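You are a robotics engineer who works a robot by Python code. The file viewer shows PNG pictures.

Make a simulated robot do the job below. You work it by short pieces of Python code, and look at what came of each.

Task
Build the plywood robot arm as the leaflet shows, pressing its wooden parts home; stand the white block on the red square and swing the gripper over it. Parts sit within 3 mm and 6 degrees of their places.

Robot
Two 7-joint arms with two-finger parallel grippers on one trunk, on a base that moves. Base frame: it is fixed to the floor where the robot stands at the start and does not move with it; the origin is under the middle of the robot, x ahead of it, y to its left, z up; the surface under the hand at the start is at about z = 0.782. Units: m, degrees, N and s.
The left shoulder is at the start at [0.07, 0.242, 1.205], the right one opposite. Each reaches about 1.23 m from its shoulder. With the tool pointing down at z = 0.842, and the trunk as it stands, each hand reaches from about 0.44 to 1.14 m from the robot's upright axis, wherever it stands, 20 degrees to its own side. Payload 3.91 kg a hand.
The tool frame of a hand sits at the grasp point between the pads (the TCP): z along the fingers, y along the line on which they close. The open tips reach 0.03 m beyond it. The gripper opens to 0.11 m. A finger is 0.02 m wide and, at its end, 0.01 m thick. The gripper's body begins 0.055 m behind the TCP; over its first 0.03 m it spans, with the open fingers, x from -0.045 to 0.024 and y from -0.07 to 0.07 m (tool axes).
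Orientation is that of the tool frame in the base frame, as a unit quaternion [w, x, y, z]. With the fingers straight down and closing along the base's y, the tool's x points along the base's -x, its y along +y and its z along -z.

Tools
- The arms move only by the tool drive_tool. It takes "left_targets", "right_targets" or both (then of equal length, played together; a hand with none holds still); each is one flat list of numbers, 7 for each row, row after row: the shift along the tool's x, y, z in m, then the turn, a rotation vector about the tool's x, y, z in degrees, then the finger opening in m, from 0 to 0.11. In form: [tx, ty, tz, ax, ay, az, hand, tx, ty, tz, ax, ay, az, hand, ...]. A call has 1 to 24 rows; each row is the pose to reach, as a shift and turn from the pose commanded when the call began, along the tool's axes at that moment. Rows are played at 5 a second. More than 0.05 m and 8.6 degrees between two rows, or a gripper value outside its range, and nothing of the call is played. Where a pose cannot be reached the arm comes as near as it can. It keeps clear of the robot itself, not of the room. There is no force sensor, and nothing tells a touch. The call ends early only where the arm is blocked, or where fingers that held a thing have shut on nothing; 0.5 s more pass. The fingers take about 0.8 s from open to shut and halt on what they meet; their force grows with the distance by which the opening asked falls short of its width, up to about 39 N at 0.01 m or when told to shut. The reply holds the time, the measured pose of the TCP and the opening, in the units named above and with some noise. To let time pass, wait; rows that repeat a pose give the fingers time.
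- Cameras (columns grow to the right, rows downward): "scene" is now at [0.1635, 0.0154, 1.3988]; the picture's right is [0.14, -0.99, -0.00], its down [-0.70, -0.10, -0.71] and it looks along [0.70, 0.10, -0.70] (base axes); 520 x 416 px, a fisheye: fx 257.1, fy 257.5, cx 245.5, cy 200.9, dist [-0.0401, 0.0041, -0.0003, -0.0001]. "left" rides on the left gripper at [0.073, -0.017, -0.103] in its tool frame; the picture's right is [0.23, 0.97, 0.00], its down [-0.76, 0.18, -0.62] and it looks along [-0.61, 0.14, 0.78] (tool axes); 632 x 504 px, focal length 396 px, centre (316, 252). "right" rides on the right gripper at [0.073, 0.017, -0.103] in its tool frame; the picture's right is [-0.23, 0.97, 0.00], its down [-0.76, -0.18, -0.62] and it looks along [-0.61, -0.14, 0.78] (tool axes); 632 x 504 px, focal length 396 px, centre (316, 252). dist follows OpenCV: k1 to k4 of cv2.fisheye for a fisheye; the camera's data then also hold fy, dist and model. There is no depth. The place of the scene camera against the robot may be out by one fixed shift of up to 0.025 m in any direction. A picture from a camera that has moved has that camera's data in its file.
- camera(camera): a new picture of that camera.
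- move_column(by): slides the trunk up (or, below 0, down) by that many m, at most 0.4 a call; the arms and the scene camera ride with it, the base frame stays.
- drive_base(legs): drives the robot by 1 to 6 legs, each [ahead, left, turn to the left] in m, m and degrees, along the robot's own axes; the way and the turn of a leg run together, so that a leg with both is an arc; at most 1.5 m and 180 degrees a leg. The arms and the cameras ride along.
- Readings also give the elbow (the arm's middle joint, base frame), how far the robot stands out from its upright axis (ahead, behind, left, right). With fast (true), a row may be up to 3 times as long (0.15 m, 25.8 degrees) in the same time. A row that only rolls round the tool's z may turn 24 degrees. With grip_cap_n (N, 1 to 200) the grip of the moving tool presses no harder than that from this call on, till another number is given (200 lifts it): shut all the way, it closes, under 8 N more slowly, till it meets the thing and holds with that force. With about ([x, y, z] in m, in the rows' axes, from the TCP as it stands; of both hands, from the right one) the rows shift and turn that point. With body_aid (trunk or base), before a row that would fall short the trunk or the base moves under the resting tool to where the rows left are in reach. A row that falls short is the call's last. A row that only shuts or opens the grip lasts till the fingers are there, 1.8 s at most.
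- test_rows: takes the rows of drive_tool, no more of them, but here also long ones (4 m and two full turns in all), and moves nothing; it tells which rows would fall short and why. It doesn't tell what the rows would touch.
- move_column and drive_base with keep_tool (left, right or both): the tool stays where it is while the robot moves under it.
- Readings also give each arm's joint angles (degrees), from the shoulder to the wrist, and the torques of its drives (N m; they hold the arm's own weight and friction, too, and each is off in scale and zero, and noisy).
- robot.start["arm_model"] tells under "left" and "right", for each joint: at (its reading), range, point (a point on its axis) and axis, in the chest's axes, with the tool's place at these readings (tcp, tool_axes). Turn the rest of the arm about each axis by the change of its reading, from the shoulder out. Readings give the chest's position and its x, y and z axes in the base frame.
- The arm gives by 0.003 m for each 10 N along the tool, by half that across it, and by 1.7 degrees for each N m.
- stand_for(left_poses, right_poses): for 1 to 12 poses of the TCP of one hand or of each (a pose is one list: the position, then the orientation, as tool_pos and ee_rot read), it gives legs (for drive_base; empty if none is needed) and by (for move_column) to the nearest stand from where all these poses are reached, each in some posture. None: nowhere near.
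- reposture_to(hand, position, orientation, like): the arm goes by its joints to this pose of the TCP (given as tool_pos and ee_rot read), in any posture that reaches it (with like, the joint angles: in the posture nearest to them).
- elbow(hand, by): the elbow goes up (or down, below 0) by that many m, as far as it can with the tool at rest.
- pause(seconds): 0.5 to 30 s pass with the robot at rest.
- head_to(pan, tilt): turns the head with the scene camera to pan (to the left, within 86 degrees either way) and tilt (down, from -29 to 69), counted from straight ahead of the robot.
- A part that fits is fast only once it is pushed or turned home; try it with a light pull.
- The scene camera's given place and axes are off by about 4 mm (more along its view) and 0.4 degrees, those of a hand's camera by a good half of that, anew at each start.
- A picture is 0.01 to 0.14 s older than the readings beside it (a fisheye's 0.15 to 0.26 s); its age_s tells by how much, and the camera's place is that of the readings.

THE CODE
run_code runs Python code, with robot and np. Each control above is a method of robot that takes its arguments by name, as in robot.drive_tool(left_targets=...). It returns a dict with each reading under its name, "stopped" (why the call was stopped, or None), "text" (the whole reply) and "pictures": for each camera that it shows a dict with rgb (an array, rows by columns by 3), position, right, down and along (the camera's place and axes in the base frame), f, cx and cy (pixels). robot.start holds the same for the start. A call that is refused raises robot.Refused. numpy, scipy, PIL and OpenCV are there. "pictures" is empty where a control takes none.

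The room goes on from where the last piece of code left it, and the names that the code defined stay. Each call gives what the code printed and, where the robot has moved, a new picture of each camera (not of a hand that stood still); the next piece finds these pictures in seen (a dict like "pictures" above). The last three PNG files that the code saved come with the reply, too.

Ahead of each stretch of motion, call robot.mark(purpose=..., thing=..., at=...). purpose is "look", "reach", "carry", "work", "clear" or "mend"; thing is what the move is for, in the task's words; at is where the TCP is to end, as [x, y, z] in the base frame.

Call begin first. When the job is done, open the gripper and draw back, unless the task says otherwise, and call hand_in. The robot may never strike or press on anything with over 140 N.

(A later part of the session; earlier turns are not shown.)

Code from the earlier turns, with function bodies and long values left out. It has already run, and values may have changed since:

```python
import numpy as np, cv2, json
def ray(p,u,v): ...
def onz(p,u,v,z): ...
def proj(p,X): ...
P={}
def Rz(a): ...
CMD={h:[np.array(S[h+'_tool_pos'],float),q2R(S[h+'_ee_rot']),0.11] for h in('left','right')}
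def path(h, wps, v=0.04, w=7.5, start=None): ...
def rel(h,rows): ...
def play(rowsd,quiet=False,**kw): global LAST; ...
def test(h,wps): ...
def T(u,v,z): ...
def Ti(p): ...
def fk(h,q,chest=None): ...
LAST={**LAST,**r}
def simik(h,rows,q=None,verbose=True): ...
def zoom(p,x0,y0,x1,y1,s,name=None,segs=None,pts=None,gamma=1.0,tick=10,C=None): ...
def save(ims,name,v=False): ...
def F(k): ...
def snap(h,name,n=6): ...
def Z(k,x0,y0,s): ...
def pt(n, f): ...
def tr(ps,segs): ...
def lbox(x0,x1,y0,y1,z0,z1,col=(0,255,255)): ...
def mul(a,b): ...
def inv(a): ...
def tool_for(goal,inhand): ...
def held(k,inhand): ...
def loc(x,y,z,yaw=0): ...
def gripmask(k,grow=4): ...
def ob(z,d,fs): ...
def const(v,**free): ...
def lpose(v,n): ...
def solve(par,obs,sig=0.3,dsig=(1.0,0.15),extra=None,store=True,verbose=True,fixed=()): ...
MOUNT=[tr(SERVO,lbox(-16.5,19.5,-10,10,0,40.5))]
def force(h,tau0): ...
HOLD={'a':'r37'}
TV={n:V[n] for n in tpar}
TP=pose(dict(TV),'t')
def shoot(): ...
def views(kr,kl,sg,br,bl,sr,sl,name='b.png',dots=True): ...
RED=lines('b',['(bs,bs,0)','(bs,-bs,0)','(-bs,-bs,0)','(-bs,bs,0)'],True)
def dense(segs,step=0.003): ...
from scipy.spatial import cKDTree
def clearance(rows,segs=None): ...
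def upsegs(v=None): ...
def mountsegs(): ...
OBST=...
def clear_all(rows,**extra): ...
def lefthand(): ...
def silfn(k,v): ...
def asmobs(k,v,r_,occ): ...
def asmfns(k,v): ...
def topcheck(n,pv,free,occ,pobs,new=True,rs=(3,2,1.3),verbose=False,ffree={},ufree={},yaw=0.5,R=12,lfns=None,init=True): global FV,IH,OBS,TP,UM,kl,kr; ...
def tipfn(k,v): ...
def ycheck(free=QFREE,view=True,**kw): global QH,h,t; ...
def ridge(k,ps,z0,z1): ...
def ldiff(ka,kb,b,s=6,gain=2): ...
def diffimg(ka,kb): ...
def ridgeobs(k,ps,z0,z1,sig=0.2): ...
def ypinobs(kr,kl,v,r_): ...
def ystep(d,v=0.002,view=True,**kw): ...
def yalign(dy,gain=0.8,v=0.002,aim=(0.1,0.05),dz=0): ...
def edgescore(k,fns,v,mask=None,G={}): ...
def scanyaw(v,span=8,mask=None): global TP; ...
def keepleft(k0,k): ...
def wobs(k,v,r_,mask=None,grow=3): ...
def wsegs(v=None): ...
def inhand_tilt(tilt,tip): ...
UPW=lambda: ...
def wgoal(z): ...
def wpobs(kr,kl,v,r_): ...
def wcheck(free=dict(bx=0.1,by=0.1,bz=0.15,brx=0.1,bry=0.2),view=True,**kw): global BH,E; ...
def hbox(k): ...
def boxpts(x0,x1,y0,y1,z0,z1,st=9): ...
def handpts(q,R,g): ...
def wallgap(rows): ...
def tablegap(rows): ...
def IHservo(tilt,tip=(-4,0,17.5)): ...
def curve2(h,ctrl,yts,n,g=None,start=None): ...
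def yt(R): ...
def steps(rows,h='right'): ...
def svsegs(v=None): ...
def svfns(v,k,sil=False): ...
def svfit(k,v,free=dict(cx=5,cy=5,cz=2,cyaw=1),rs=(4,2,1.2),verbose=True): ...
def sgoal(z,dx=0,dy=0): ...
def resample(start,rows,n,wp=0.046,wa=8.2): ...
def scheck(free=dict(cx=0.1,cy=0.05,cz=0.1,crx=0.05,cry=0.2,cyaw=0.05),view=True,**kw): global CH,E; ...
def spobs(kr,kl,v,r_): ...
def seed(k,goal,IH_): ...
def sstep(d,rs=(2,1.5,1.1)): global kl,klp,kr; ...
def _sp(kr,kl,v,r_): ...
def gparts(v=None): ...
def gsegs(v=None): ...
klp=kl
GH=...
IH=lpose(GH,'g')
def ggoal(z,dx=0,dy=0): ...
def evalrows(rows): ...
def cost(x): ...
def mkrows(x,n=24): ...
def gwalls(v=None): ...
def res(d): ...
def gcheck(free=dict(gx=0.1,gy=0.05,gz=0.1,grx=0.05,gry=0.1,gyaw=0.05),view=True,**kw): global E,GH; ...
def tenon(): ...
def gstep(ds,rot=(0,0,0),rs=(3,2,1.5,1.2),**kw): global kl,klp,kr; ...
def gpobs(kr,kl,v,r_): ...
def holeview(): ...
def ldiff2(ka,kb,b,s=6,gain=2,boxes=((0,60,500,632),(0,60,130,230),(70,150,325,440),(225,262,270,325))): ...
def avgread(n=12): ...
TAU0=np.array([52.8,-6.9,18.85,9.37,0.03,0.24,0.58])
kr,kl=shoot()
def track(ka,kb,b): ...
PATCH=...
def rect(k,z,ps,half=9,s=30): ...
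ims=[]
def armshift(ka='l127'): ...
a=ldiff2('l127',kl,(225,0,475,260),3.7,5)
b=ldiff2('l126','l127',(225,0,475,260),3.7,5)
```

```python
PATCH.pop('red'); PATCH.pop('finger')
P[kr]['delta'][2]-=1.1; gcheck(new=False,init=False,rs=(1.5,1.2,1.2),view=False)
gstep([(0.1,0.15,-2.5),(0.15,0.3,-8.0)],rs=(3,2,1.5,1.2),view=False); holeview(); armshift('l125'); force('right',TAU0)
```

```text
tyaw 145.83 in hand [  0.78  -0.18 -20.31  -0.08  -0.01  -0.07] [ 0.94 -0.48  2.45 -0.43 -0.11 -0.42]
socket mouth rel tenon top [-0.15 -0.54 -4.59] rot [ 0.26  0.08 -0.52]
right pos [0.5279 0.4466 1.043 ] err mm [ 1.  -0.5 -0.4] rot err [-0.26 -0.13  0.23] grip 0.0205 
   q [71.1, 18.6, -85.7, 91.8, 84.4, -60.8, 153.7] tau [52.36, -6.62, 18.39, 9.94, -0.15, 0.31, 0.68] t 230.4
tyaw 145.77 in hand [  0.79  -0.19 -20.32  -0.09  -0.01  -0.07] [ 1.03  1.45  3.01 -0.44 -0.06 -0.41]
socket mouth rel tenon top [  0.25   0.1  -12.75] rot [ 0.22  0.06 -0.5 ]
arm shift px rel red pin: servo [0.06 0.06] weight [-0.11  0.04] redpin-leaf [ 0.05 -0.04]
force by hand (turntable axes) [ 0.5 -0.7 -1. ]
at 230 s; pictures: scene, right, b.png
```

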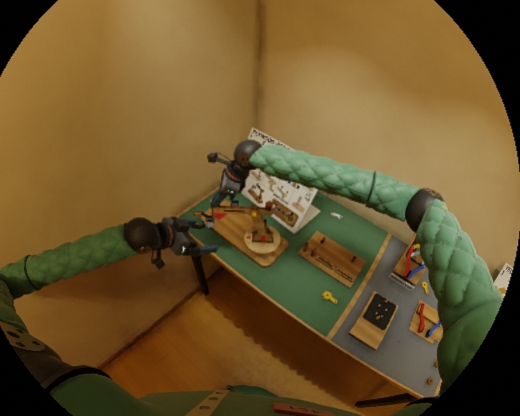

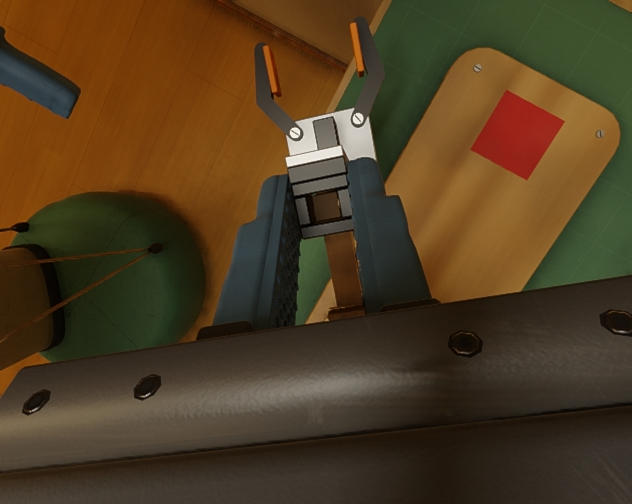

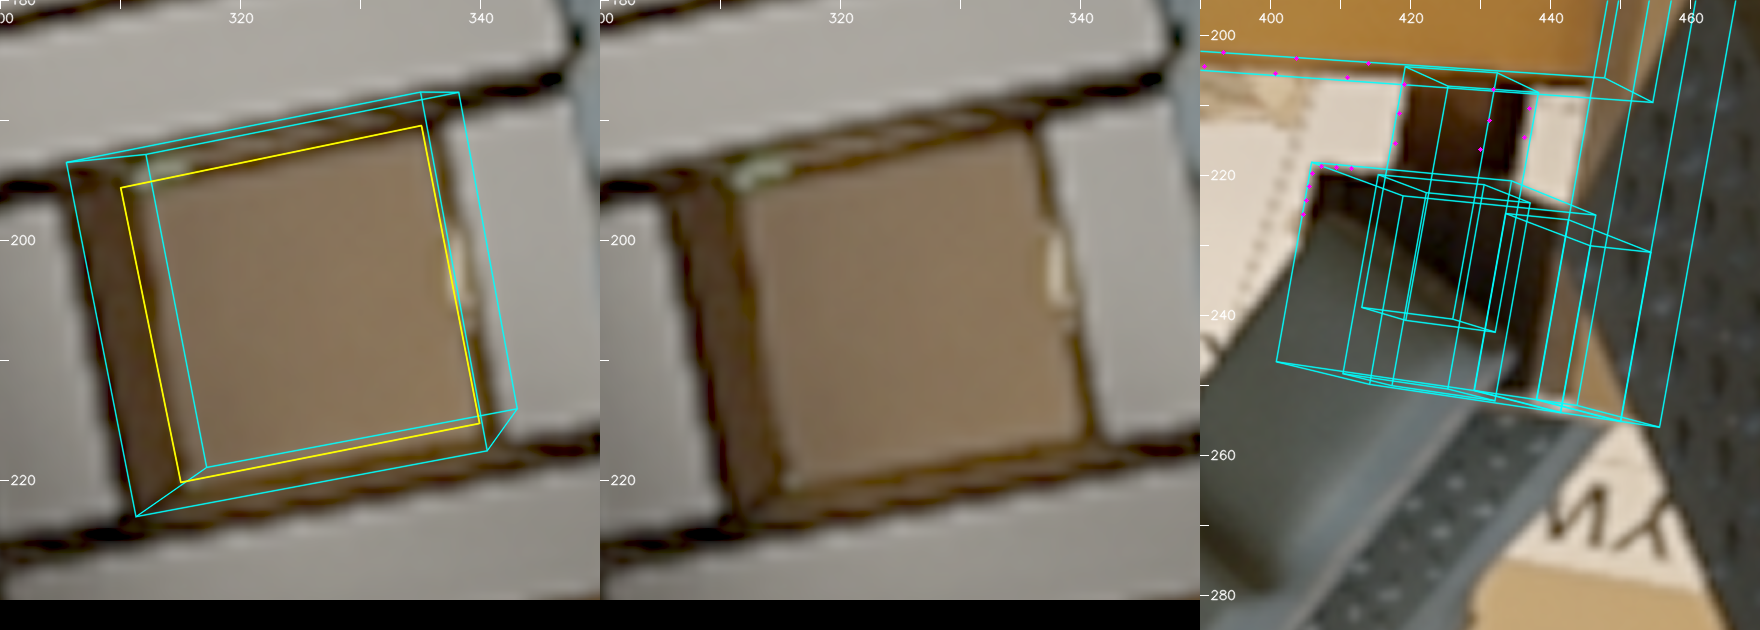

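```python
gstep([(-0.45,-0.35,-9.1)],rs=(3,2,1.5,1.2),view=False); holeview(); armshift('l125'); force('right',TAU0)
```

```text
right pos [0.5273 0.4466 1.0343] err mm [-0.2 -0.6  0. ] rot err [-0.36 -0.1   0.26] grip 0.0205 
   q [70.5, 18.6, -85.8, 91.5, 84.1, -60.3, 153.3] tau [51.48, -4.44, 17.89, 8.5, -0.35, -0.29, 0.73] t 231.3
tyaw 145.90 in hand [  0.79  -0.21 -20.32  -0.11  -0.01  -0.07] [ 2.09  0.32  4.13 -0.25  0.01 -0.15]
socket mouth rel tenon top [ -0.44   0.04 -21.39] rot [ 0.06 -0.22 -0.48]
arm shift px rel red pin: servo [-0.46 -0.07] weight [-0.06 -0.12] redpin-leaf [-0.1   0.07]
force by hand (turntable axes) [-2.7 -0.5 -1.8]
at 231 s; pictures: scene, right, b.png
```

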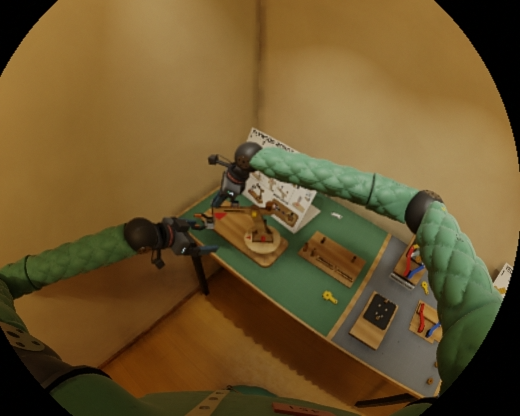

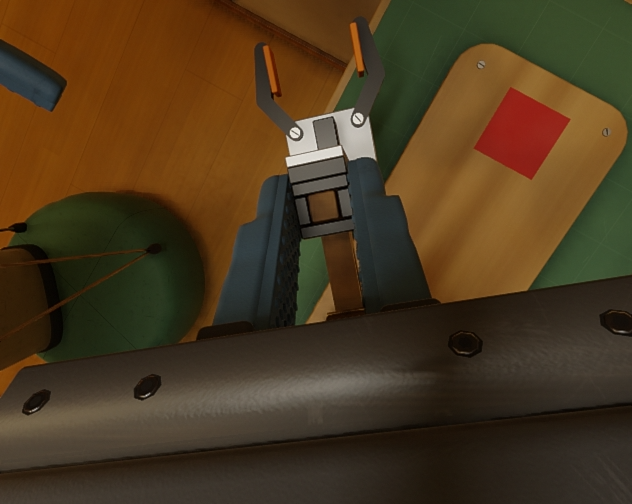

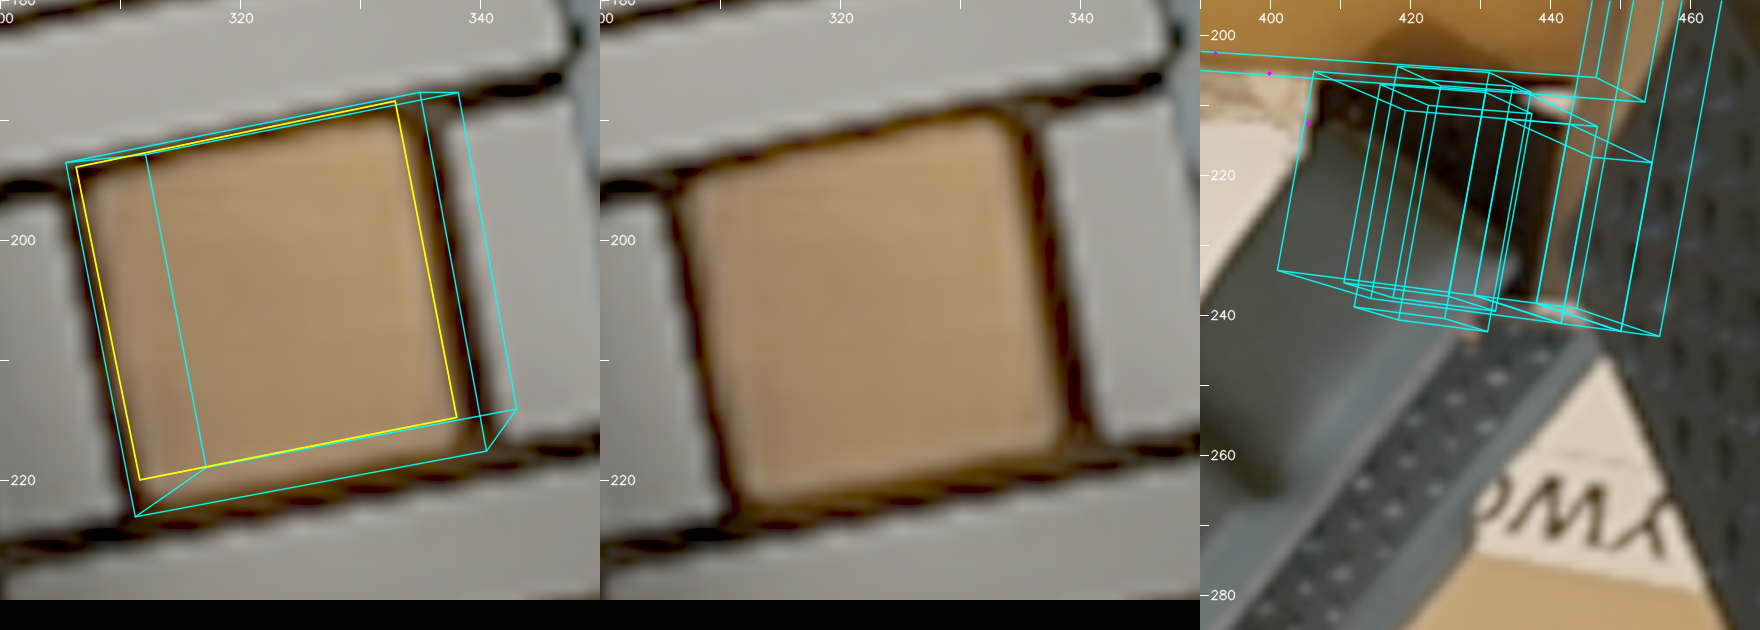

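```python
gstep([(0.55,-0.15,-1.2)],rs=(2,1.5,1.2),view=False); holeview(); armshift('l125'); force('right',TAU0); print('label',track(klp,kl,(478,92,516,118)))
```

```text
right pos [0.5268 0.4473 1.0344] err mm [-0.3 -0.3  1.3] rot err [-0.26 -0.13  0.23] grip 0.0205 
   q [70.8, 18.6, -86.3, 91.4, 84.3, -59.9, 153.3] tau [51.88, -5.65, 16.93, 8.17, -0.33, -0.35, 0.6] t 231.9
tyaw 145.89 in hand [  0.79  -0.21 -20.34  -0.13  -0.01  -0.06] [ 2.25  2.22  3.46 -0.31  0.09 -0.13]
socket mouth rel tenon top [ -0.35  -0.14 -23.26] rot [ 0.12 -0.26 -0.43]
arm shift px rel red pin: servo [-0.21 -0.1 ] weight [0.02 0.06] redpin-leaf [-0.08 -0.04]
force by hand (turntable axes) [-2.2 -0.4 -2.8]
label [1.56, -3.33]
at 232 s; pictures: scene, b.png
```

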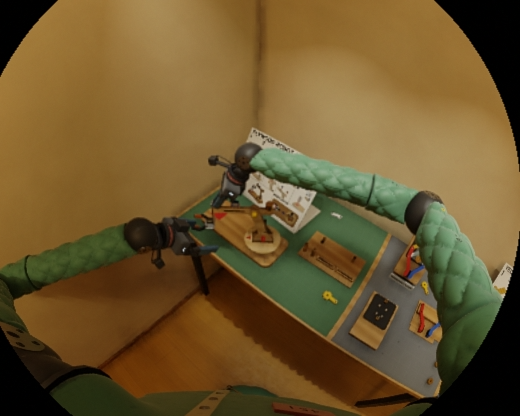

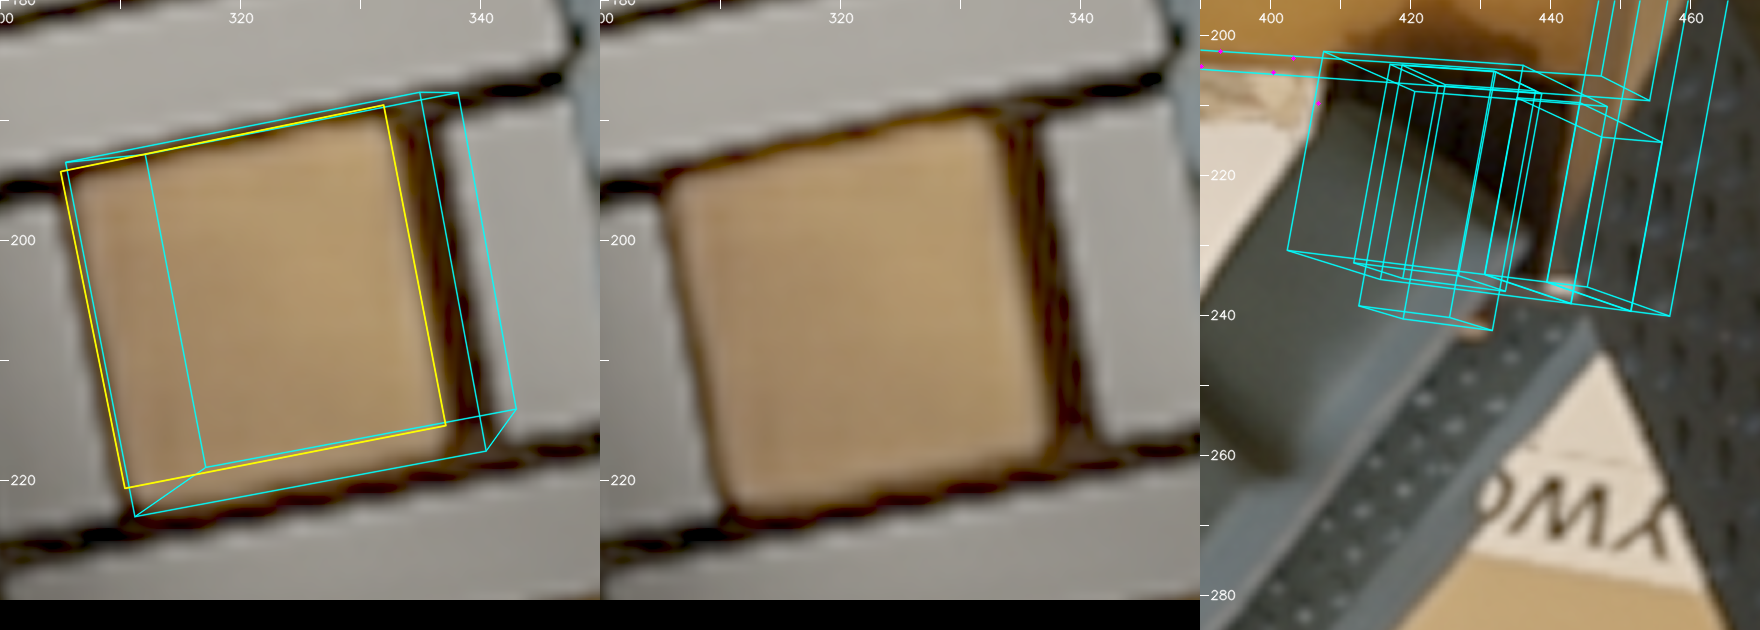

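```python
c,Rc,g=CMD['right']
robot.mark(purpose='clear',thing='gripper',at=[float(x) for x in c+[0,0,0.035]])
play({'right':[(c,Rc,0.036)]})
klp=kl; kr,kl=shoot(); keepleft(klp,kl); armshift('l125'); print('label',track(klp,kl,(478,89,516,115)))
GM=ggoal(-23.3)
views(kr,kl,tr(GM,gsegs(GH))+tr(UPW(),upsegs()),(240,10,410,300),(370,40,632,280),3,4.3,dots=False)
```

```text
right pos [0.528  0.4474 1.0322] err mm [ 0.9 -0.2 -0.9] rot err [-0.39 -0.09  0.16] grip 0.036 
   q [70.8, 18.6, -86.3, 91.3, 84.4, -59.9, 153.2] tau [52.54, -7.85, 18.04, 8.87, -0.18, 0.11, 0.74] t 232.7
arm shift px rel red pin: servo [ 0.02 -0.13] weight [0.09 0.18] redpin-leaf [-0.09 -0.09]
label [-1.42, -1.16]
at 233 s; pictures: scene, right, b.png
```

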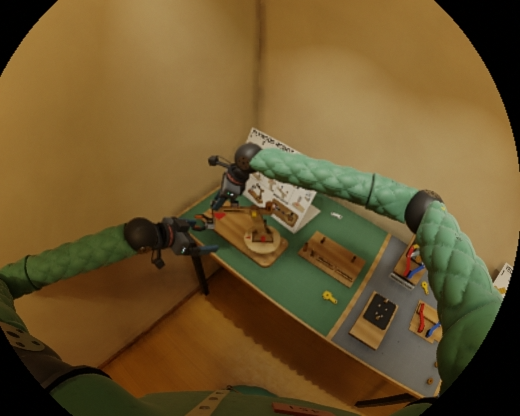

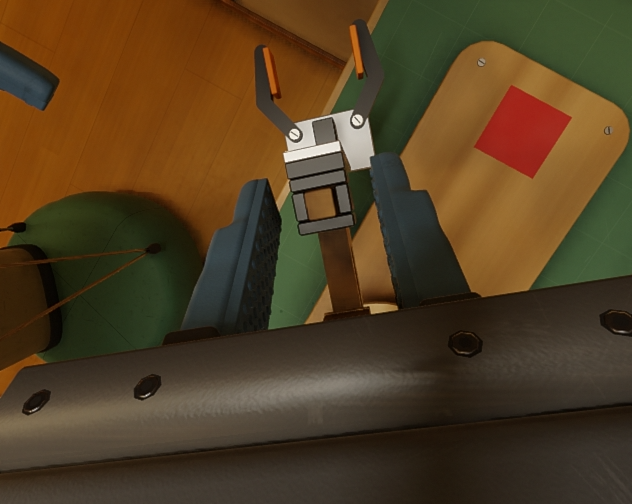

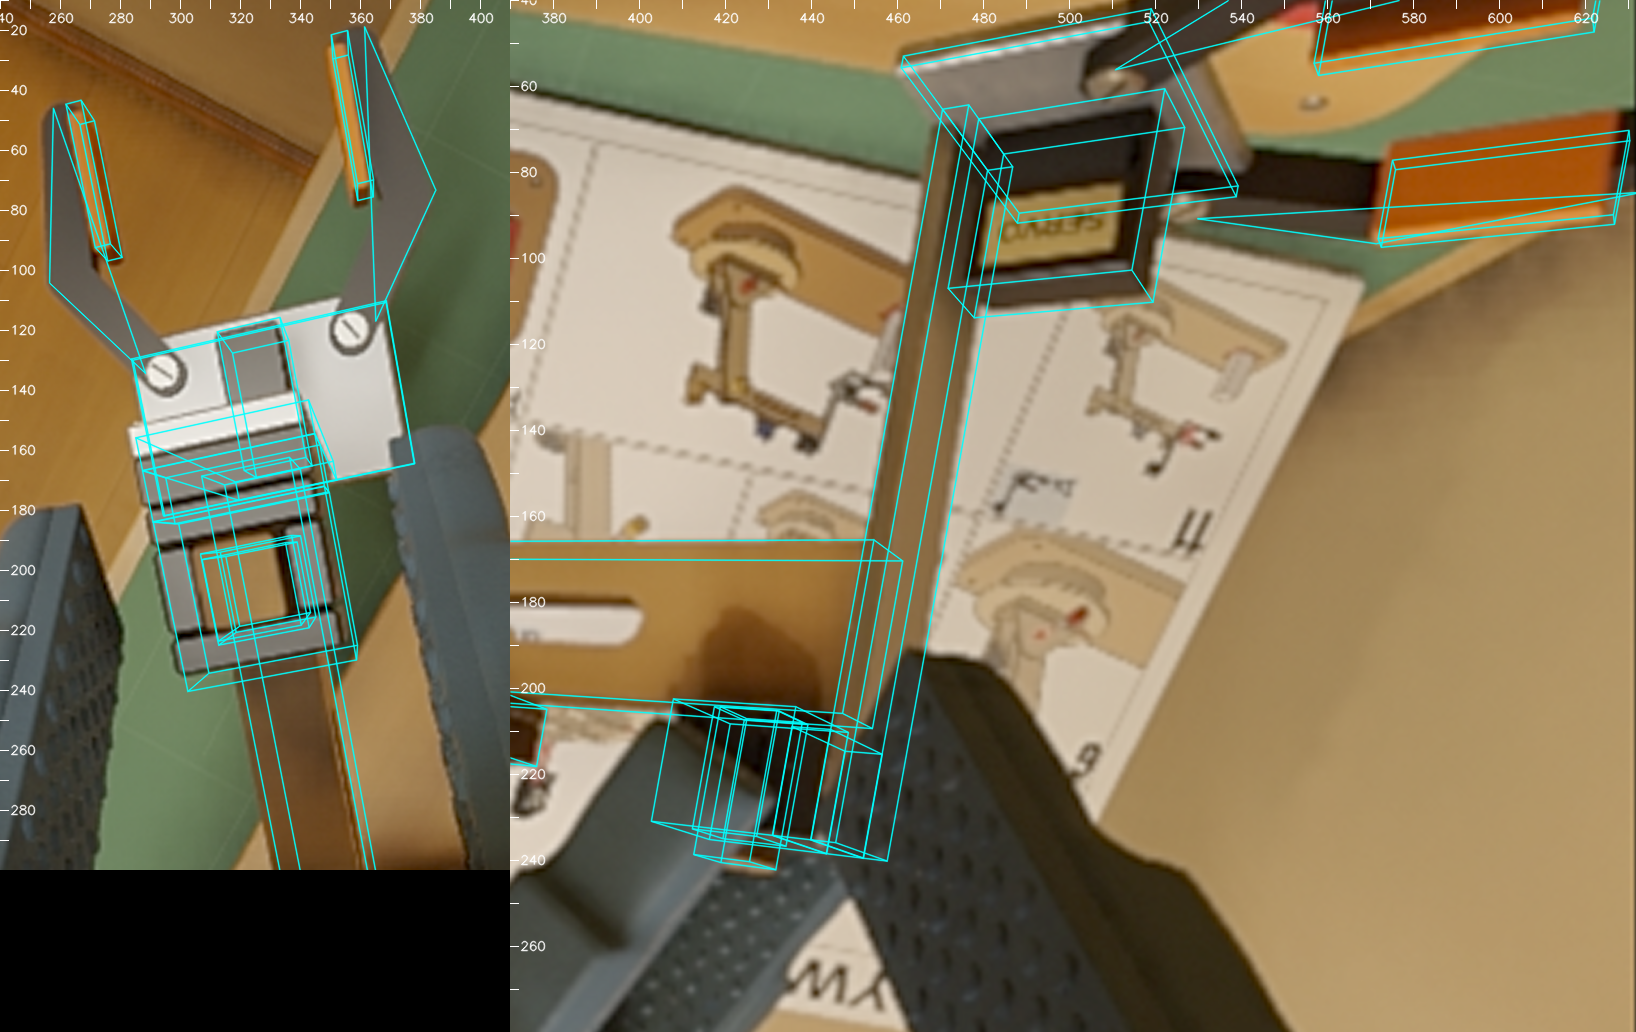

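```python
KL_G=kl
MOUNT.append(tr(mul(inv(TP),GM),gsegs(GH)))
snap('scene','s140',4)
B0=np.array([1.09,-0.42,0.82]); cand=[]
for k in P:
    c=F(k); d=B0-c['position']
    if d@c['along']<0.05: continue
    uv=proj(c,B0)[0]; H_,W_=P[k]['rgb'].shape[:2]
    if 0<uv[0]<W_ and 0<uv[1]<H_ and (P[k]['cam']=='scene' or not gripmask(k,0)[int(uv[1]),int(uv[0])]): cand.append((k,np.round(uv).tolist(),round(float(np.linalg.norm(d)),3),np.round(d/np.linalg.norm(d),2).tolist()))
seen_=set()
for c in cand:
    key=(c[0][0],tuple(np.round(c[3],1)))
    if key not in seen_: print(c); seen_.add(key)
save([zoom('s140',380,220,520,400,5,gamma=0.6),P['r3']['rgb']],'a.png')
```

```text
('s0', [373.0, 158.0], 1.176, [0.79, -0.37, -0.49])
('s2', [387.0, 197.0], 0.987, [0.78, -0.22, -0.59])
('s5', [458.0, 313.0], 1.164, [0.69, -0.27, -0.67])
at 233 s; pictures: a.png
```

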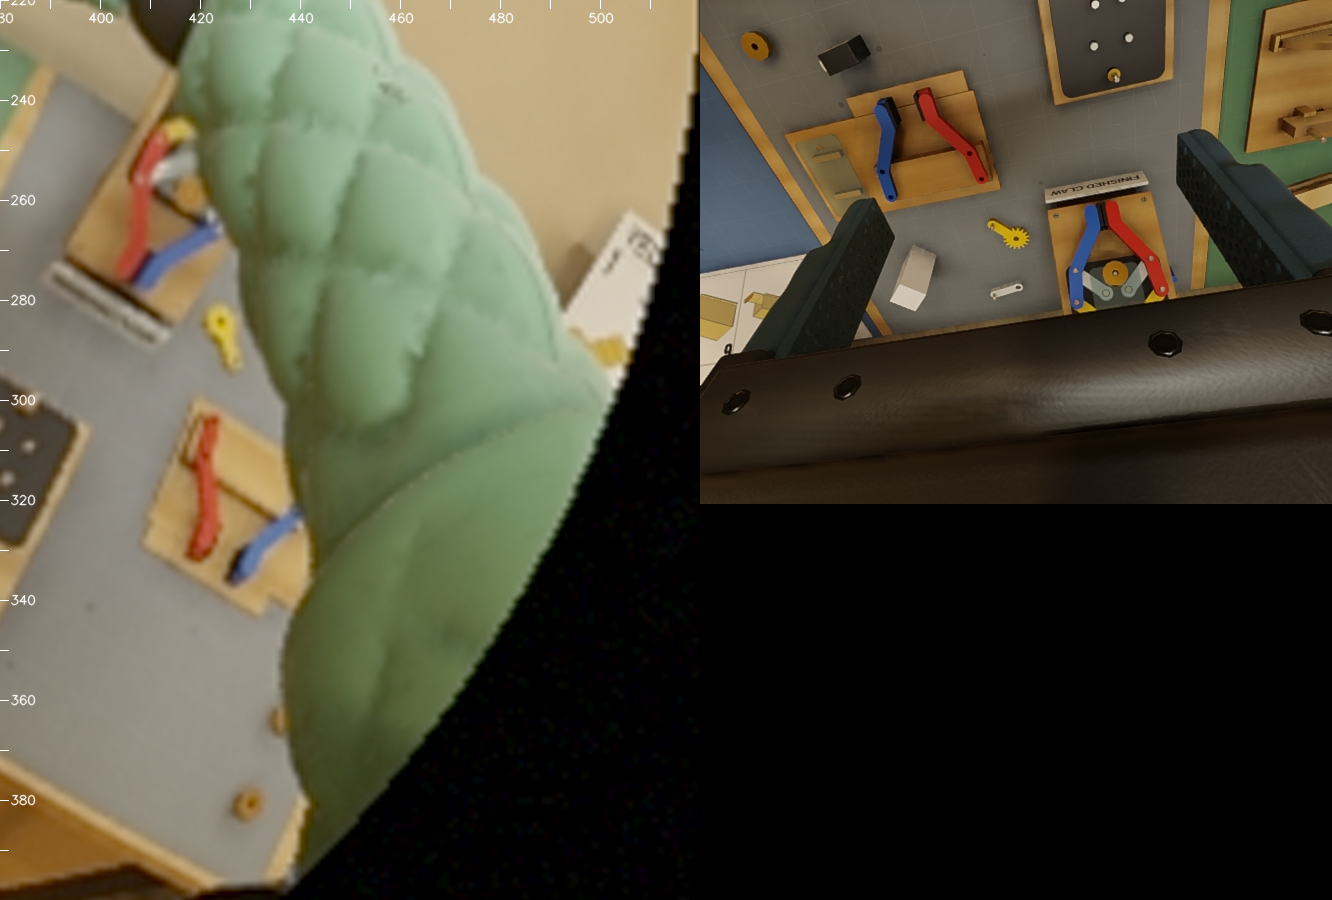

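```python
print([k for k in P if P[k]['cam']=='scene'])
print(F('r3')['position'],onz(F('r3'),222,252,0.7825),Ti(onz(F('r3'),222,252,0.7825)))
B0=onz(F('r3'),222,256,0.7825)+[0,0,0.04]; cand=[]
for k in P:
    c=F(k); d=B0-c['position']
    if d@c['along']<0.05: continue
    uv=proj(c,B0)[0]; H_,W_=P[k]['rgb'].shape[:2]
    if -10<uv[0]<W_+10 and -10<uv[1]<H_+10: cand.append((k,np.round(uv).tolist(),round(float(np.linalg.norm(d)),3),np.round(d/np.linalg.norm(d),2).tolist()))
seen_=set()
for c in cand:
    key=(c[0][0],tuple(np.round(c[3],1)))
    if key not in seen_: print(c); seen_.add(key)
def zc(k,X,h,s,**kw):
    u,v=np.round(proj(F(k),X)[0]).astype(int); H_,W_=P[k]['rgb'].shape[:2]; b=(max(0,u-h),max(0,v-h),min(W_,u+h),min(H_,v+h)); print(k,b); return zoom(k,*[int(x) for x in b],s,**kw)
save([zc('r3',B0,45,9,gamma=0.7),zc('s3',B0,25,10,gamma=0.8),zc('s2',B0,25,10,gamma=0.8)],'a.png')
```

```text
['s0', 's1', 's2', 's3', 's5', 's60', 's110', 's140']
[ 0.7763 -0.2242  1.2313] [ 1.1396 -0.3396  0.7825] [ 0.9985 -0.6458  0.7825]
('s0', [354.0, 148.0], 1.194, [0.82, -0.3, -0.48])
('r0', [277.0, 371.0], 0.718, [0.77, -0.28, -0.57])
('s2', [369.0, 181.0], 1.017, [0.81, -0.14, -0.57])
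('r2', [218.0, 274.0], 0.563, [0.66, -0.2, -0.73])
('r4', [537.0, 308.0], 0.427, [0.78, -0.15, -0.6])
('r8', [275.0, 412.0], 0.633, [0.54, -0.68, -0.49])
('r9', [393.0, 461.0], 0.701, [0.5, -0.77, -0.4])
('r15', [578.0, 507.0], 0.698, [0.53, -0.8, -0.28])
('s5', [453.0, 292.0], 1.184, [0.73, -0.19, -0.66])
('r33', [215.0, 444.0], 0.715, [0.61, -0.67, -0.42])
r3 (np.int64(171), np.int64(229), np.int64(261), np.int64(319))
s3 (np.int64(344), np.int64(156), np.int64(394), np.int64(206))
s2 (np.int64(344), np.int64(156), np.int64(394), np.int64(206))
at 233 s; pictures: a.png
```

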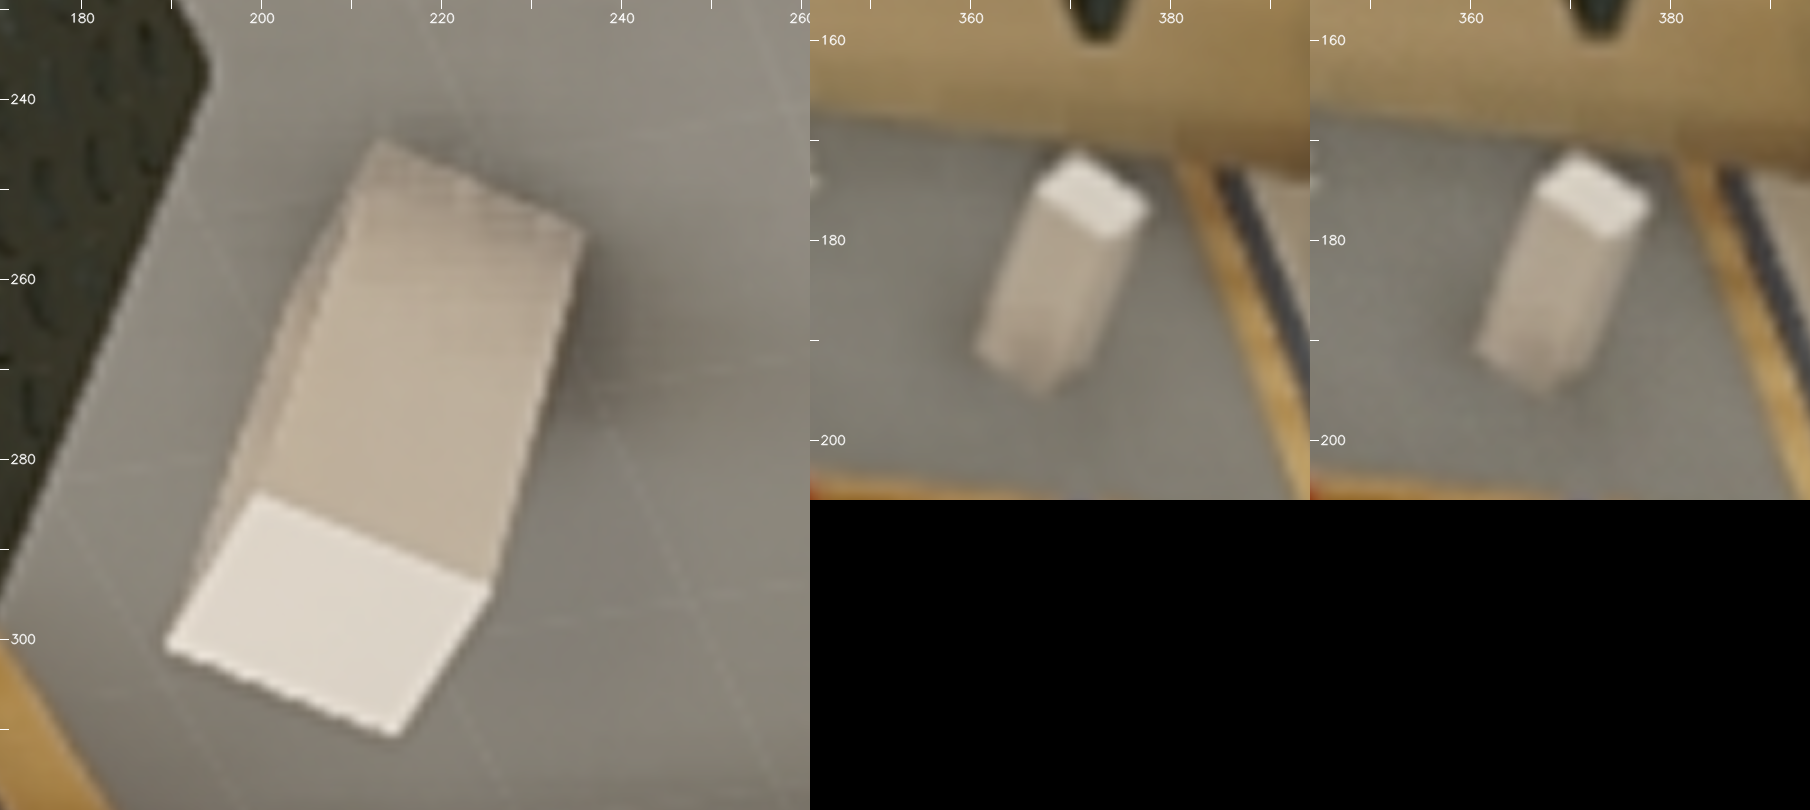

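```python
HOLD.clear()
om={'tmm':'(-oa,-ob_,oh)','tmp':'(-oa,ob_,oh)','tpm':'(oa,-ob_,oh)','tpp':'(oa,ob_,oh)','bmm':'(-oa,-ob_,0)','bmp':'(-oa,ob_,0)','bpm':'(oa,-ob_,0)','bpp':'(oa,ob_,0)'}
of={k:pt('o',e) for k,e in om.items()}
o=ob(Z('r3',171,229,9),dict(tmm=(258,488),tmp=(497,588),tpm=(161,648),tpp=(400,742),bmm=(380,135),bmp=(590,230)),of)
v0=dict(ox=1150,oy=-340,oz=782.5,oyaw=-5,oa=17.5,ob_=17.5,oh=85)
OV=solve(const(v0,ox=30,oy=30,oz=0.5,oyaw=30,oa=5,ob_=5,oh=20),o,sig=0.4,store=False)
OP=lpose(OV,'o'); print(Ti(OP[0]))
def osegs(v=None):
    v=v or OV; return lbox(-v['oa'],v['oa'],-v['ob_'],v['ob_'],0,v['oh'])
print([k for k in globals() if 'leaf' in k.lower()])
save([zoom('s3',290,90,480,260,5,segs=tr(OP,osegs()),gamma=0.8),np.rot90(zoom('l122',300,60,560,170,3.6,gamma=1.2),2).copy()],'a.png')
print(RED if not callable(RED) and not isinstance(RED,list) else type(RED))
```

```text
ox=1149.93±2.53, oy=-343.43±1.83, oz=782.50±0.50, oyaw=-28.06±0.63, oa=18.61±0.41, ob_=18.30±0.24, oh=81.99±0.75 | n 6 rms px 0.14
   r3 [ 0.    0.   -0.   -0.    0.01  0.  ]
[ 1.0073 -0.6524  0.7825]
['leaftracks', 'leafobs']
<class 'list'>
at 233 s; pictures: a.png
```

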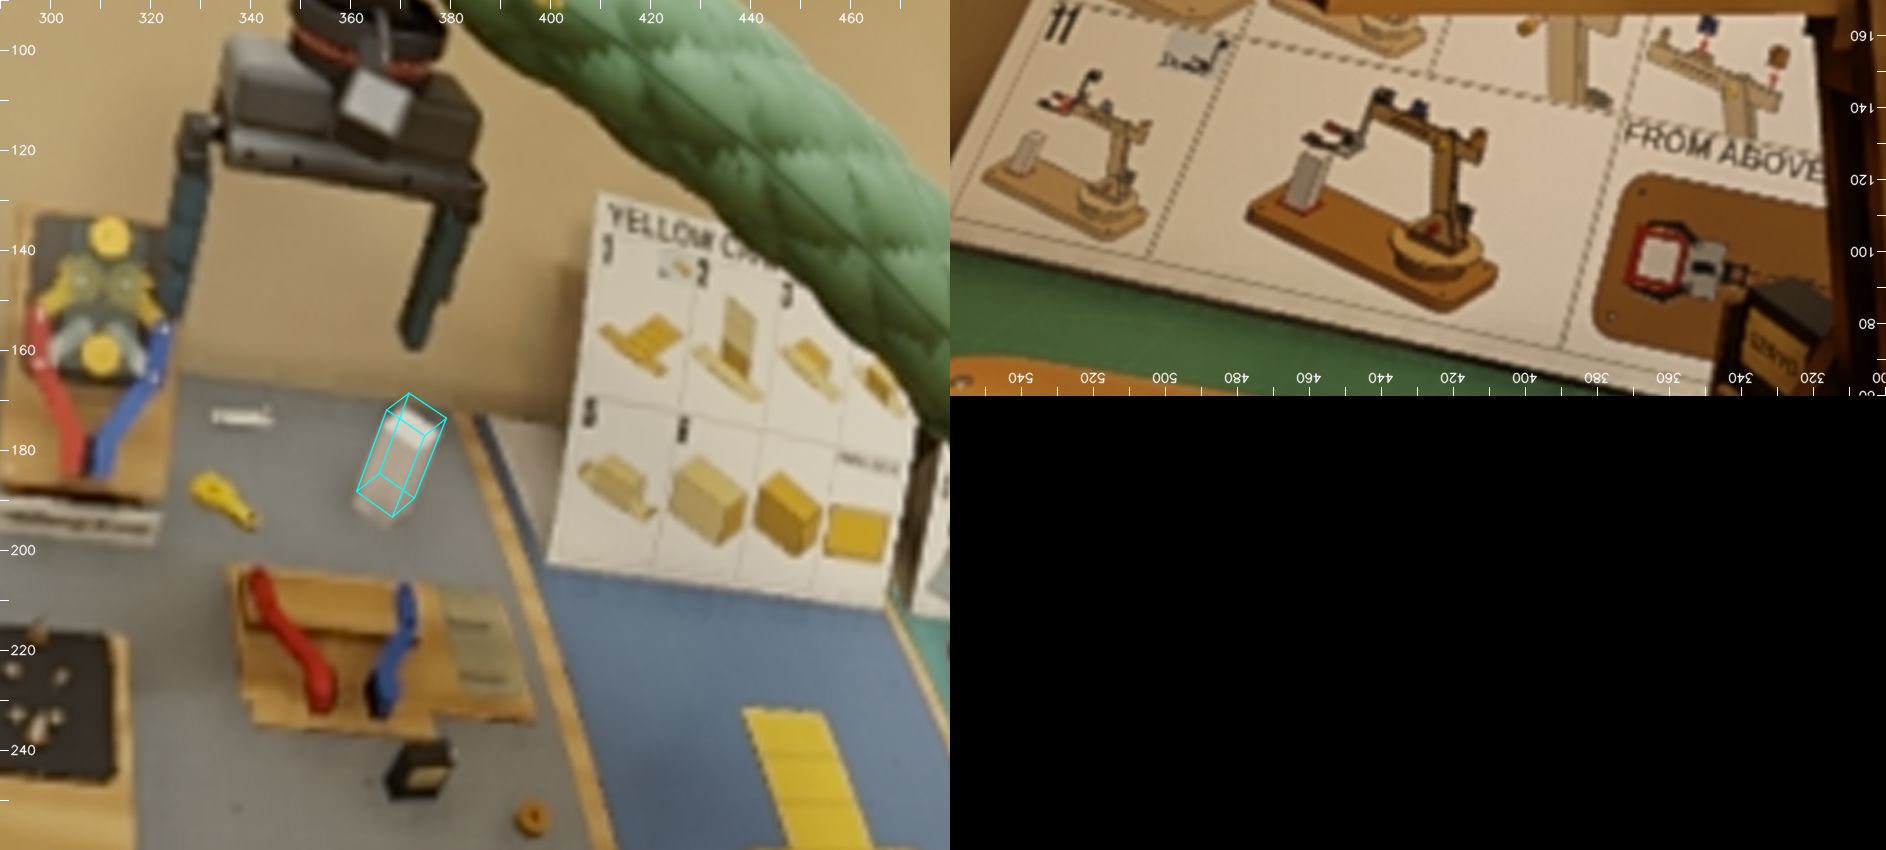

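```python
print({k:round(v,2) for k,v in TV.items()})
# the neighbouring leaflet, from the scene picture (bias removed by the block)
bias=OP[0]-onz(F('s3'),365.7,191.3,0.7825); print('scene bias',bias)
a=onz(F('s3'),399,203,0.7825)+bias; b=onz(F('s3'),467,212,0.7825)+bias; print(Ti(a),Ti(b))
o_,d_=ray(F('s3'),410,128); n=Rz(16.3)[:,1]; t=((a-bias)-o_)@n/(d_@n); top=o_+t*d_+bias; print('top',Ti(top))
ta,tb,tt=Ti(a),Ti(b),Ti(top)
OBST['leaf2']=[(T(ta[0],v_,0.7825),T(tt[0],v_,tt[2])) for v_ in np.linspace(ta[1],tb[1],12)]
RS=(np.array([0.5853,0.5905,0.8005]),Rz(106.2))
def IHo(k): return mul(loc(0,0,-30-(OV['oh']-25)),loc(0,0,0,90*k))
def armgap(q,r=45):
    t,Rt,pts,axs=fk('right',q); tree=cKDTree(dense(mountsegs())); chain=list(pts[2:])
    return round(min(tree.query(np.linspace(a,b,40))[0].min() for a,b in zip(chain[:-1],chain[1:]))*1000-r)
for k in range(4):
    p,R=tool_for(OP,IHo(k)); print('PICK',np.round(yt(R)),{n:clearance([(p,R,0.06)],s_)[0] for n,s_ in OBST.items()},wallgap([(p,R,0.06)]))
for k in range(4):
    p,R=tool_for(RS,IHo(k)); print('PLACE',np.round(yt(R)),p,{n:clearance([(p+[0,0,dz],R,0.055) for dz in (0,0.05,0.1,0.15)],s_) for n,s_ in dict(leaf=OBST['leaf'],mount=mountsegs()).items()},'max v',(handpts(p,R,0.055)@Rz(16.3))[:,1].max())
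p,R=tool_for(RS,IHo(1)); c,Rc,g=CMD['right']
test('right',[(c+[0,0,0.06],Rc,0.05),(p+[0,0,0.2],R,0.05),(p+[0,0,0.1],R,0.05),(p,R,0.05),(p+[0,0.02,-0.01],R,0.05)])
out=simik('right',path('right',[(c+[0,0,0.06],Rc,0.05),(p+[0,0,0.2],R,0.05),(p,R,0.05)])); print([armgap(o[0]) for o in out])
```

```text
{'tx': 651.4, 'ty': 362.43, 'tz': 846.34, 'tyaw': 145.89, 'at': 64.47, 'ab': 45.59, 'aw': 8.87, 'fh': 11.19, 'sl_': 34.76, 'bi': 11.75, 'bl': 15.18, 'ol': 39.76, 'ow': 22.62, 'so': 18.96, 'po': 14.1, 'pi': 10.77, 'wo': 63.91, 'wi': 60.61, 'wh': 23.57, 'dr': 68.05}
scene bias [ 0.0179 -0.0047  0.    ]
[ 0.963  -0.7956  0.7825] [ 0.9638 -1.2155  0.7825]
top [ 1.1055 -0.7956  1.0431]
PICK [-28.  -0.   0.] {'tubes': 559, 'leaf': 647, 'disp': 97, 'leaf2': 99} [93]
PICK [-118.   -0.    0.] {'tubes': 595, 'leaf': 677, 'disp': 120, 'leaf2': 86} [57]
PICK [152.  -0.   0.] {'tubes': 608, 'leaf': 685, 'disp': 133, 'leaf2': 49} [80]
PICK [62. -0.  0.] {'tubes': 595, 'leaf': 684, 'disp': 133, 'leaf2': 86} [92]
PLACE [106.  -0.   0.] [0.5853 0.5905 0.8875] {'leaf': [119, 141, 164, 186], 'mount': [52, 56, 81, 103]} max v 0.4504907270718485
PLACE [16. -0.  0.] [0.5853 0.5905 0.8875] {'leaf': [143, 166, 188, 211], 'mount': [77, 84, 91, 105]} max v 0.4595378372299474
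PLACE [-74.  -0.   0.] [0.5853 0.5905 0.8875] {'leaf': [119, 141, 164, 186], 'mount': [66, 76, 90, 103]} max v 0.5004958869026107
PLACE [-164.   -0.    0.] [0.5853 0.5905 0.8875] {'leaf': [121, 143, 166, 188], 'mount': [81, 84, 91, 105]} max v 0.4595378372299474
every row is in reach
right end q [ 72.  -8. -99.  42.  83. -73.  87.] elbow(T) [ 0.6607 -0.0758  1.2386] max elbow v -0.07576916041184745 min elbow z 1.2385743090566115 max err 1.935930788613679e-05
[115, 145, 147, 153, 160, 169, 179, 190, 200, 208, 175, 145, 119, 99, 67]
at 233 s; pictures: scene
```

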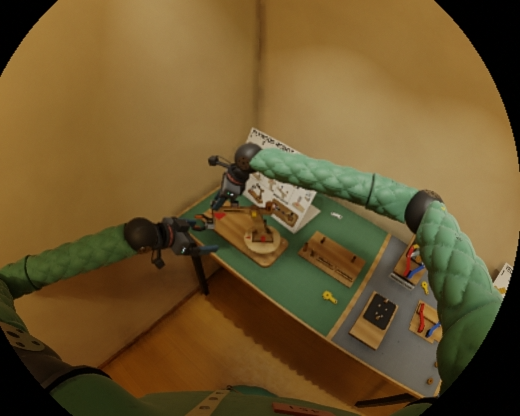

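```python
IHb=IHo(0); pg,Rg=tool_for(OP,IHb); pre=pg+np.array([0,0,0.05])
c,Rc,g=CMD['right']
s1=(c+np.array([0,0,0.012]),Rc,0.037); s2=(c+np.array([0,0,0.035]),Rc,0.038)
fine=curve2('right',[s2[0]+np.array([0.08,-0.08,0.09]),pre+np.array([-0.10,0.03,0.22]),pre],[tuple(yt(Rc)),tuple(yt(Rg))],2000,0.062,start=s2)
def resample_w(start,fine,w):
    al=np.array([start[0]]+[r[0] for r in fine]); cs=np.cumsum(np.linalg.norm(np.diff(al,axis=0),axis=1)); t=np.cumsum(w)/np.sum(w)*cs[-1]
    return [fine[min(len(fine)-1,int(np.searchsorted(cs,x-1e-9)))] for x in t]
rowsB=resample_w(s2,fine,np.r_[0.65,0.85,np.ones(19),0.85,0.65,0.4]); steps([s1,s2]+rowsB)
clear_all([s1,s2]+rowsB,left=lefthand()); out=simik('right',[s1,s2]+rowsB); print([round(o[0][5]) for o in out],[armgap(o[0]) for o in out])
r=robot.test_rows(right_targets=rel('right',[s2]+rowsB[1::2]+[(pg,Rg,0.06)])); print(r['text'])
```

```text
mm [12, 23, 31, 41, 48, 48, 48, 48, 48, 48, 48, 48, 48, 48, 48, 48, 48, 48, 48, 48, 48, 48, 48, 40, 31, 19] deg [0.0, 0.0, 1.9, 1.8, 1.7, 1.5, 1.4, 1.3, 1.2, 1.2, 1.1, 1.1, 1.1, 1.1, 1.1, 1.1, 1.1, 1.2, 1.2, 1.3, 1.3, 1.4, 1.6, 1.5, 1.3, 0.8]
tubes [328, 344, 342, 326, 301, 278, 259, 246, 241, 238, 240, 250, 264, 283, 307, 336, 368, 401, 437, 473, 509, 533, 553, 566, 571, 571]
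leaf [272, 282, 280, 274, 265, 255, 243, 235, 234, 239, 252, 272, 295, 323, 354, 389, 425, 455, 485, 517, 548, 580, 609, 631, 643, 648]
disp [592, 602, 593, 570, 534, 497, 457, 417, 378, 340, 304, 271, 234, 193, 152, 115, 88, 81, 62, 40, 43, 73, 105, 111, 106, 103]
leaf2 [1034, 1039, 1022, 994, 958, 920, 881, 842, 802, 761, 718, 673, 629, 583, 538, 492, 446, 400, 355, 309, 264, 219, 175, 140, 117, 107]
mount [8, 21, 34, 35, 63, 60, 72, 97, 132, 173, 216, 261, 306, 352, 396, 432, 469, 507, 545, 582, 620, 655, 689, 713, 727, 733]
left [69, 73, 92, 120, 143, 162, 189, 224, 262, 303, 346, 389, 429, 464, 499, 535, 572, 609, 647, 685, 723, 759, 794, 819, 836, 843]
right end q [ 65.  90. -97.  92.  89. -58.  81.] elbow(T) [ 0.6403 -0.8792  1.385 ] max elbow v -0.28588831213892474 min elbow z 1.2416324422208445 max err 4.948338386621493e-06
[-61, -62, -64, -66, -67, -69, -70, -71, -72, -72, -73, -74, -74, -74, -74, -74, -74, -73, -73, -71, -70, -68, -65, -62, -59, -58] [97, 120, 141, 162, 172, 186, 205, 228, 255, 286, 318, 353, 389, 426, 463, 501, 540, 578, 616, 654, 691, 726, 758, 780, 793, 797]
every row is in reach
at 233 s; pictures: scene
```

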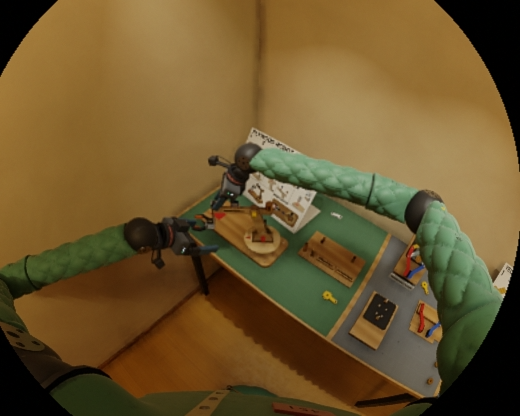

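```python
fine=curve2('right',[s2[0]+np.array([0.06,-0.09,0.09]),pre+np.array([-0.16,0.02,0.22]),pre],[tuple(yt(Rc)),tuple(yt(Rg))],2000,0.062,start=s2)
rowsB=resample_w(s2,fine,np.r_[0.65,0.85,np.ones(19),0.85,0.65,0.4]); steps([s1,s2]+rowsB)
cl={n:min(clearance(rowsB,s_)) for n,s_ in {**OBST,'mount':mountsegs(),'block':tr(OP,osegs())}.items()}; print(cl)
assert cl['disp']>45 and cl['mount']>30 and cl['block']>20
robot.mark(purpose='clear',thing='gripper',at=[float(x) for x in s2[0]])
play({'right':[s1,s2]},quiet=True)
robot.mark(purpose='reach',thing='white block',at=[float(x) for x in pg])
play({'right':rowsB})
klp=kl; kr,kl=shoot(); keepleft(klp,kl); armshift('l125'); KL_G2=kl
print(Ti(np.array(LAST['right_elbow'])))
save([zoom(kr,200,0,440,240,4,segs=tr(OP,osegs()),gamma=0.7),zoom(kl,230,20,632,280,2.3,segs=tr(GM,gsegs(GH)),gamma=0.6)],'b.png')
```

```text
mm [12, 23, 31, 41, 48, 48, 48, 48, 48, 48, 48, 48, 48, 48, 48, 48, 48, 48, 48, 48, 48, 48, 48, 41, 31, 19] deg [0.0, 0.0, 1.9, 1.8, 1.7, 1.5, 1.4, 1.3, 1.2, 1.2, 1.2, 1.1, 1.1, 1.1, 1.1, 1.1, 1.2, 1.2, 1.2, 1.3, 1.3, 1.4, 1.5, 1.4, 1.2, 0.7]
{'tubes': 242, 'leaf': 253, 'disp': 42, 'leaf2': 107, 'mount': 34, 'block': 28}
Traceback (most recent call last):
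  File "code238", line 4, in <module>
    assert cl['disp']>45 and cl['mount']>30 and cl['block']>20
           ^^^^^^^^^^^^^^^^^^^^^^^^^^^^^^^^^^^^^^^^^^^^^^^^^^^
AssertionError
at 233 s; pictures: none, as the robot has not moved
```

```python
best=None
for dx,dy,dz in ((-0.10,0.0,0.26),(-0.12,0.01,0.26),(-0.08,0.02,0.27),(-0.10,0.03,0.28)):
    fine=curve2('right',[s2[0]+np.array([0.08,-0.08,0.09]),pre+np.array([dx,dy,dz]),pre],[tuple(yt(Rc)),tuple(yt(Rg))],2000,0.062,start=s2)
    rows=resample_w(s2,fine,np.r_[0.7,0.9,np.ones(19),0.9,0.7,0.45]); cl={n:min(clearance(rows,s_)) for n,s_ in {**OBST,'mount':mountsegs(),'block':tr(OP,osegs())}.items()}
    mx=np.linalg.norm(np.diff([r[0] for r in rows],axis=0),axis=1).max(); print(cl,mx)
    if mx<0.0497 and cl['mount']>30 and cl['block']>20 and (best is None or cl['disp']>best[0]): best=(cl['disp'],rows)
assert best and best[0]>48
rowsB=best[1]
robot.mark(purpose='clear',thing='gripper',at=[float(x) for x in s2[0]])
play({'right':[s1,s2]},quiet=True)
robot.mark(purpose='reach',thing='white block',at=[float(x) for x in pg])
play({'right':rowsB})
klp=kl; kr,kl=shoot(); keepleft(klp,kl); armshift('l125'); KL_G2=kl
print(Ti(np.array(LAST['right_elbow'])))
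save([zoom(kr,200,0,440,240,4,segs=tr(OP,osegs()),gamma=0.7),zoom(kl,230,20,632,280,2.3,segs=tr(GM,gsegs(GH)),gamma=0.6)],'b.png')
```

```text
{'tubes': 249, 'leaf': 241, 'disp': 60, 'leaf2': 107, 'mount': 33, 'block': 28} 0.04869485708824189
{'tubes': 250, 'leaf': 243, 'disp': 57, 'leaf2': 107, 'mount': 33, 'block': 28} 0.04859899675983815
{'tubes': 251, 'leaf': 237, 'disp': 61, 'leaf2': 107, 'mount': 33, 'block': 28} 0.04845432680795781
{'tubes': 254, 'leaf': 240, 'disp': 62, 'leaf2': 107, 'mount': 33, 'block': 28} 0.04870246315763946
right pos [ 1.1507 -0.3435  0.9197] err mm [ 0.8 -0.1  0.2] rot err [0.14 0.08 0.04] grip 0.0621 
   q [64.2, 89.1, -96.4, 91.6, 88.6, -57.5, 81.4] tau [19.08, 14.84, 15.77, 4.1, -0.29, -0.4, 0.72] t 239.8
arm shift px rel red pin: servo [0.6  0.07] weight [0.11 0.27] redpin-leaf [ 0.45 -0.11]
[ 0.6446 -0.8797  1.382 ]
at 240 s; pictures: scene, right, b.png
```

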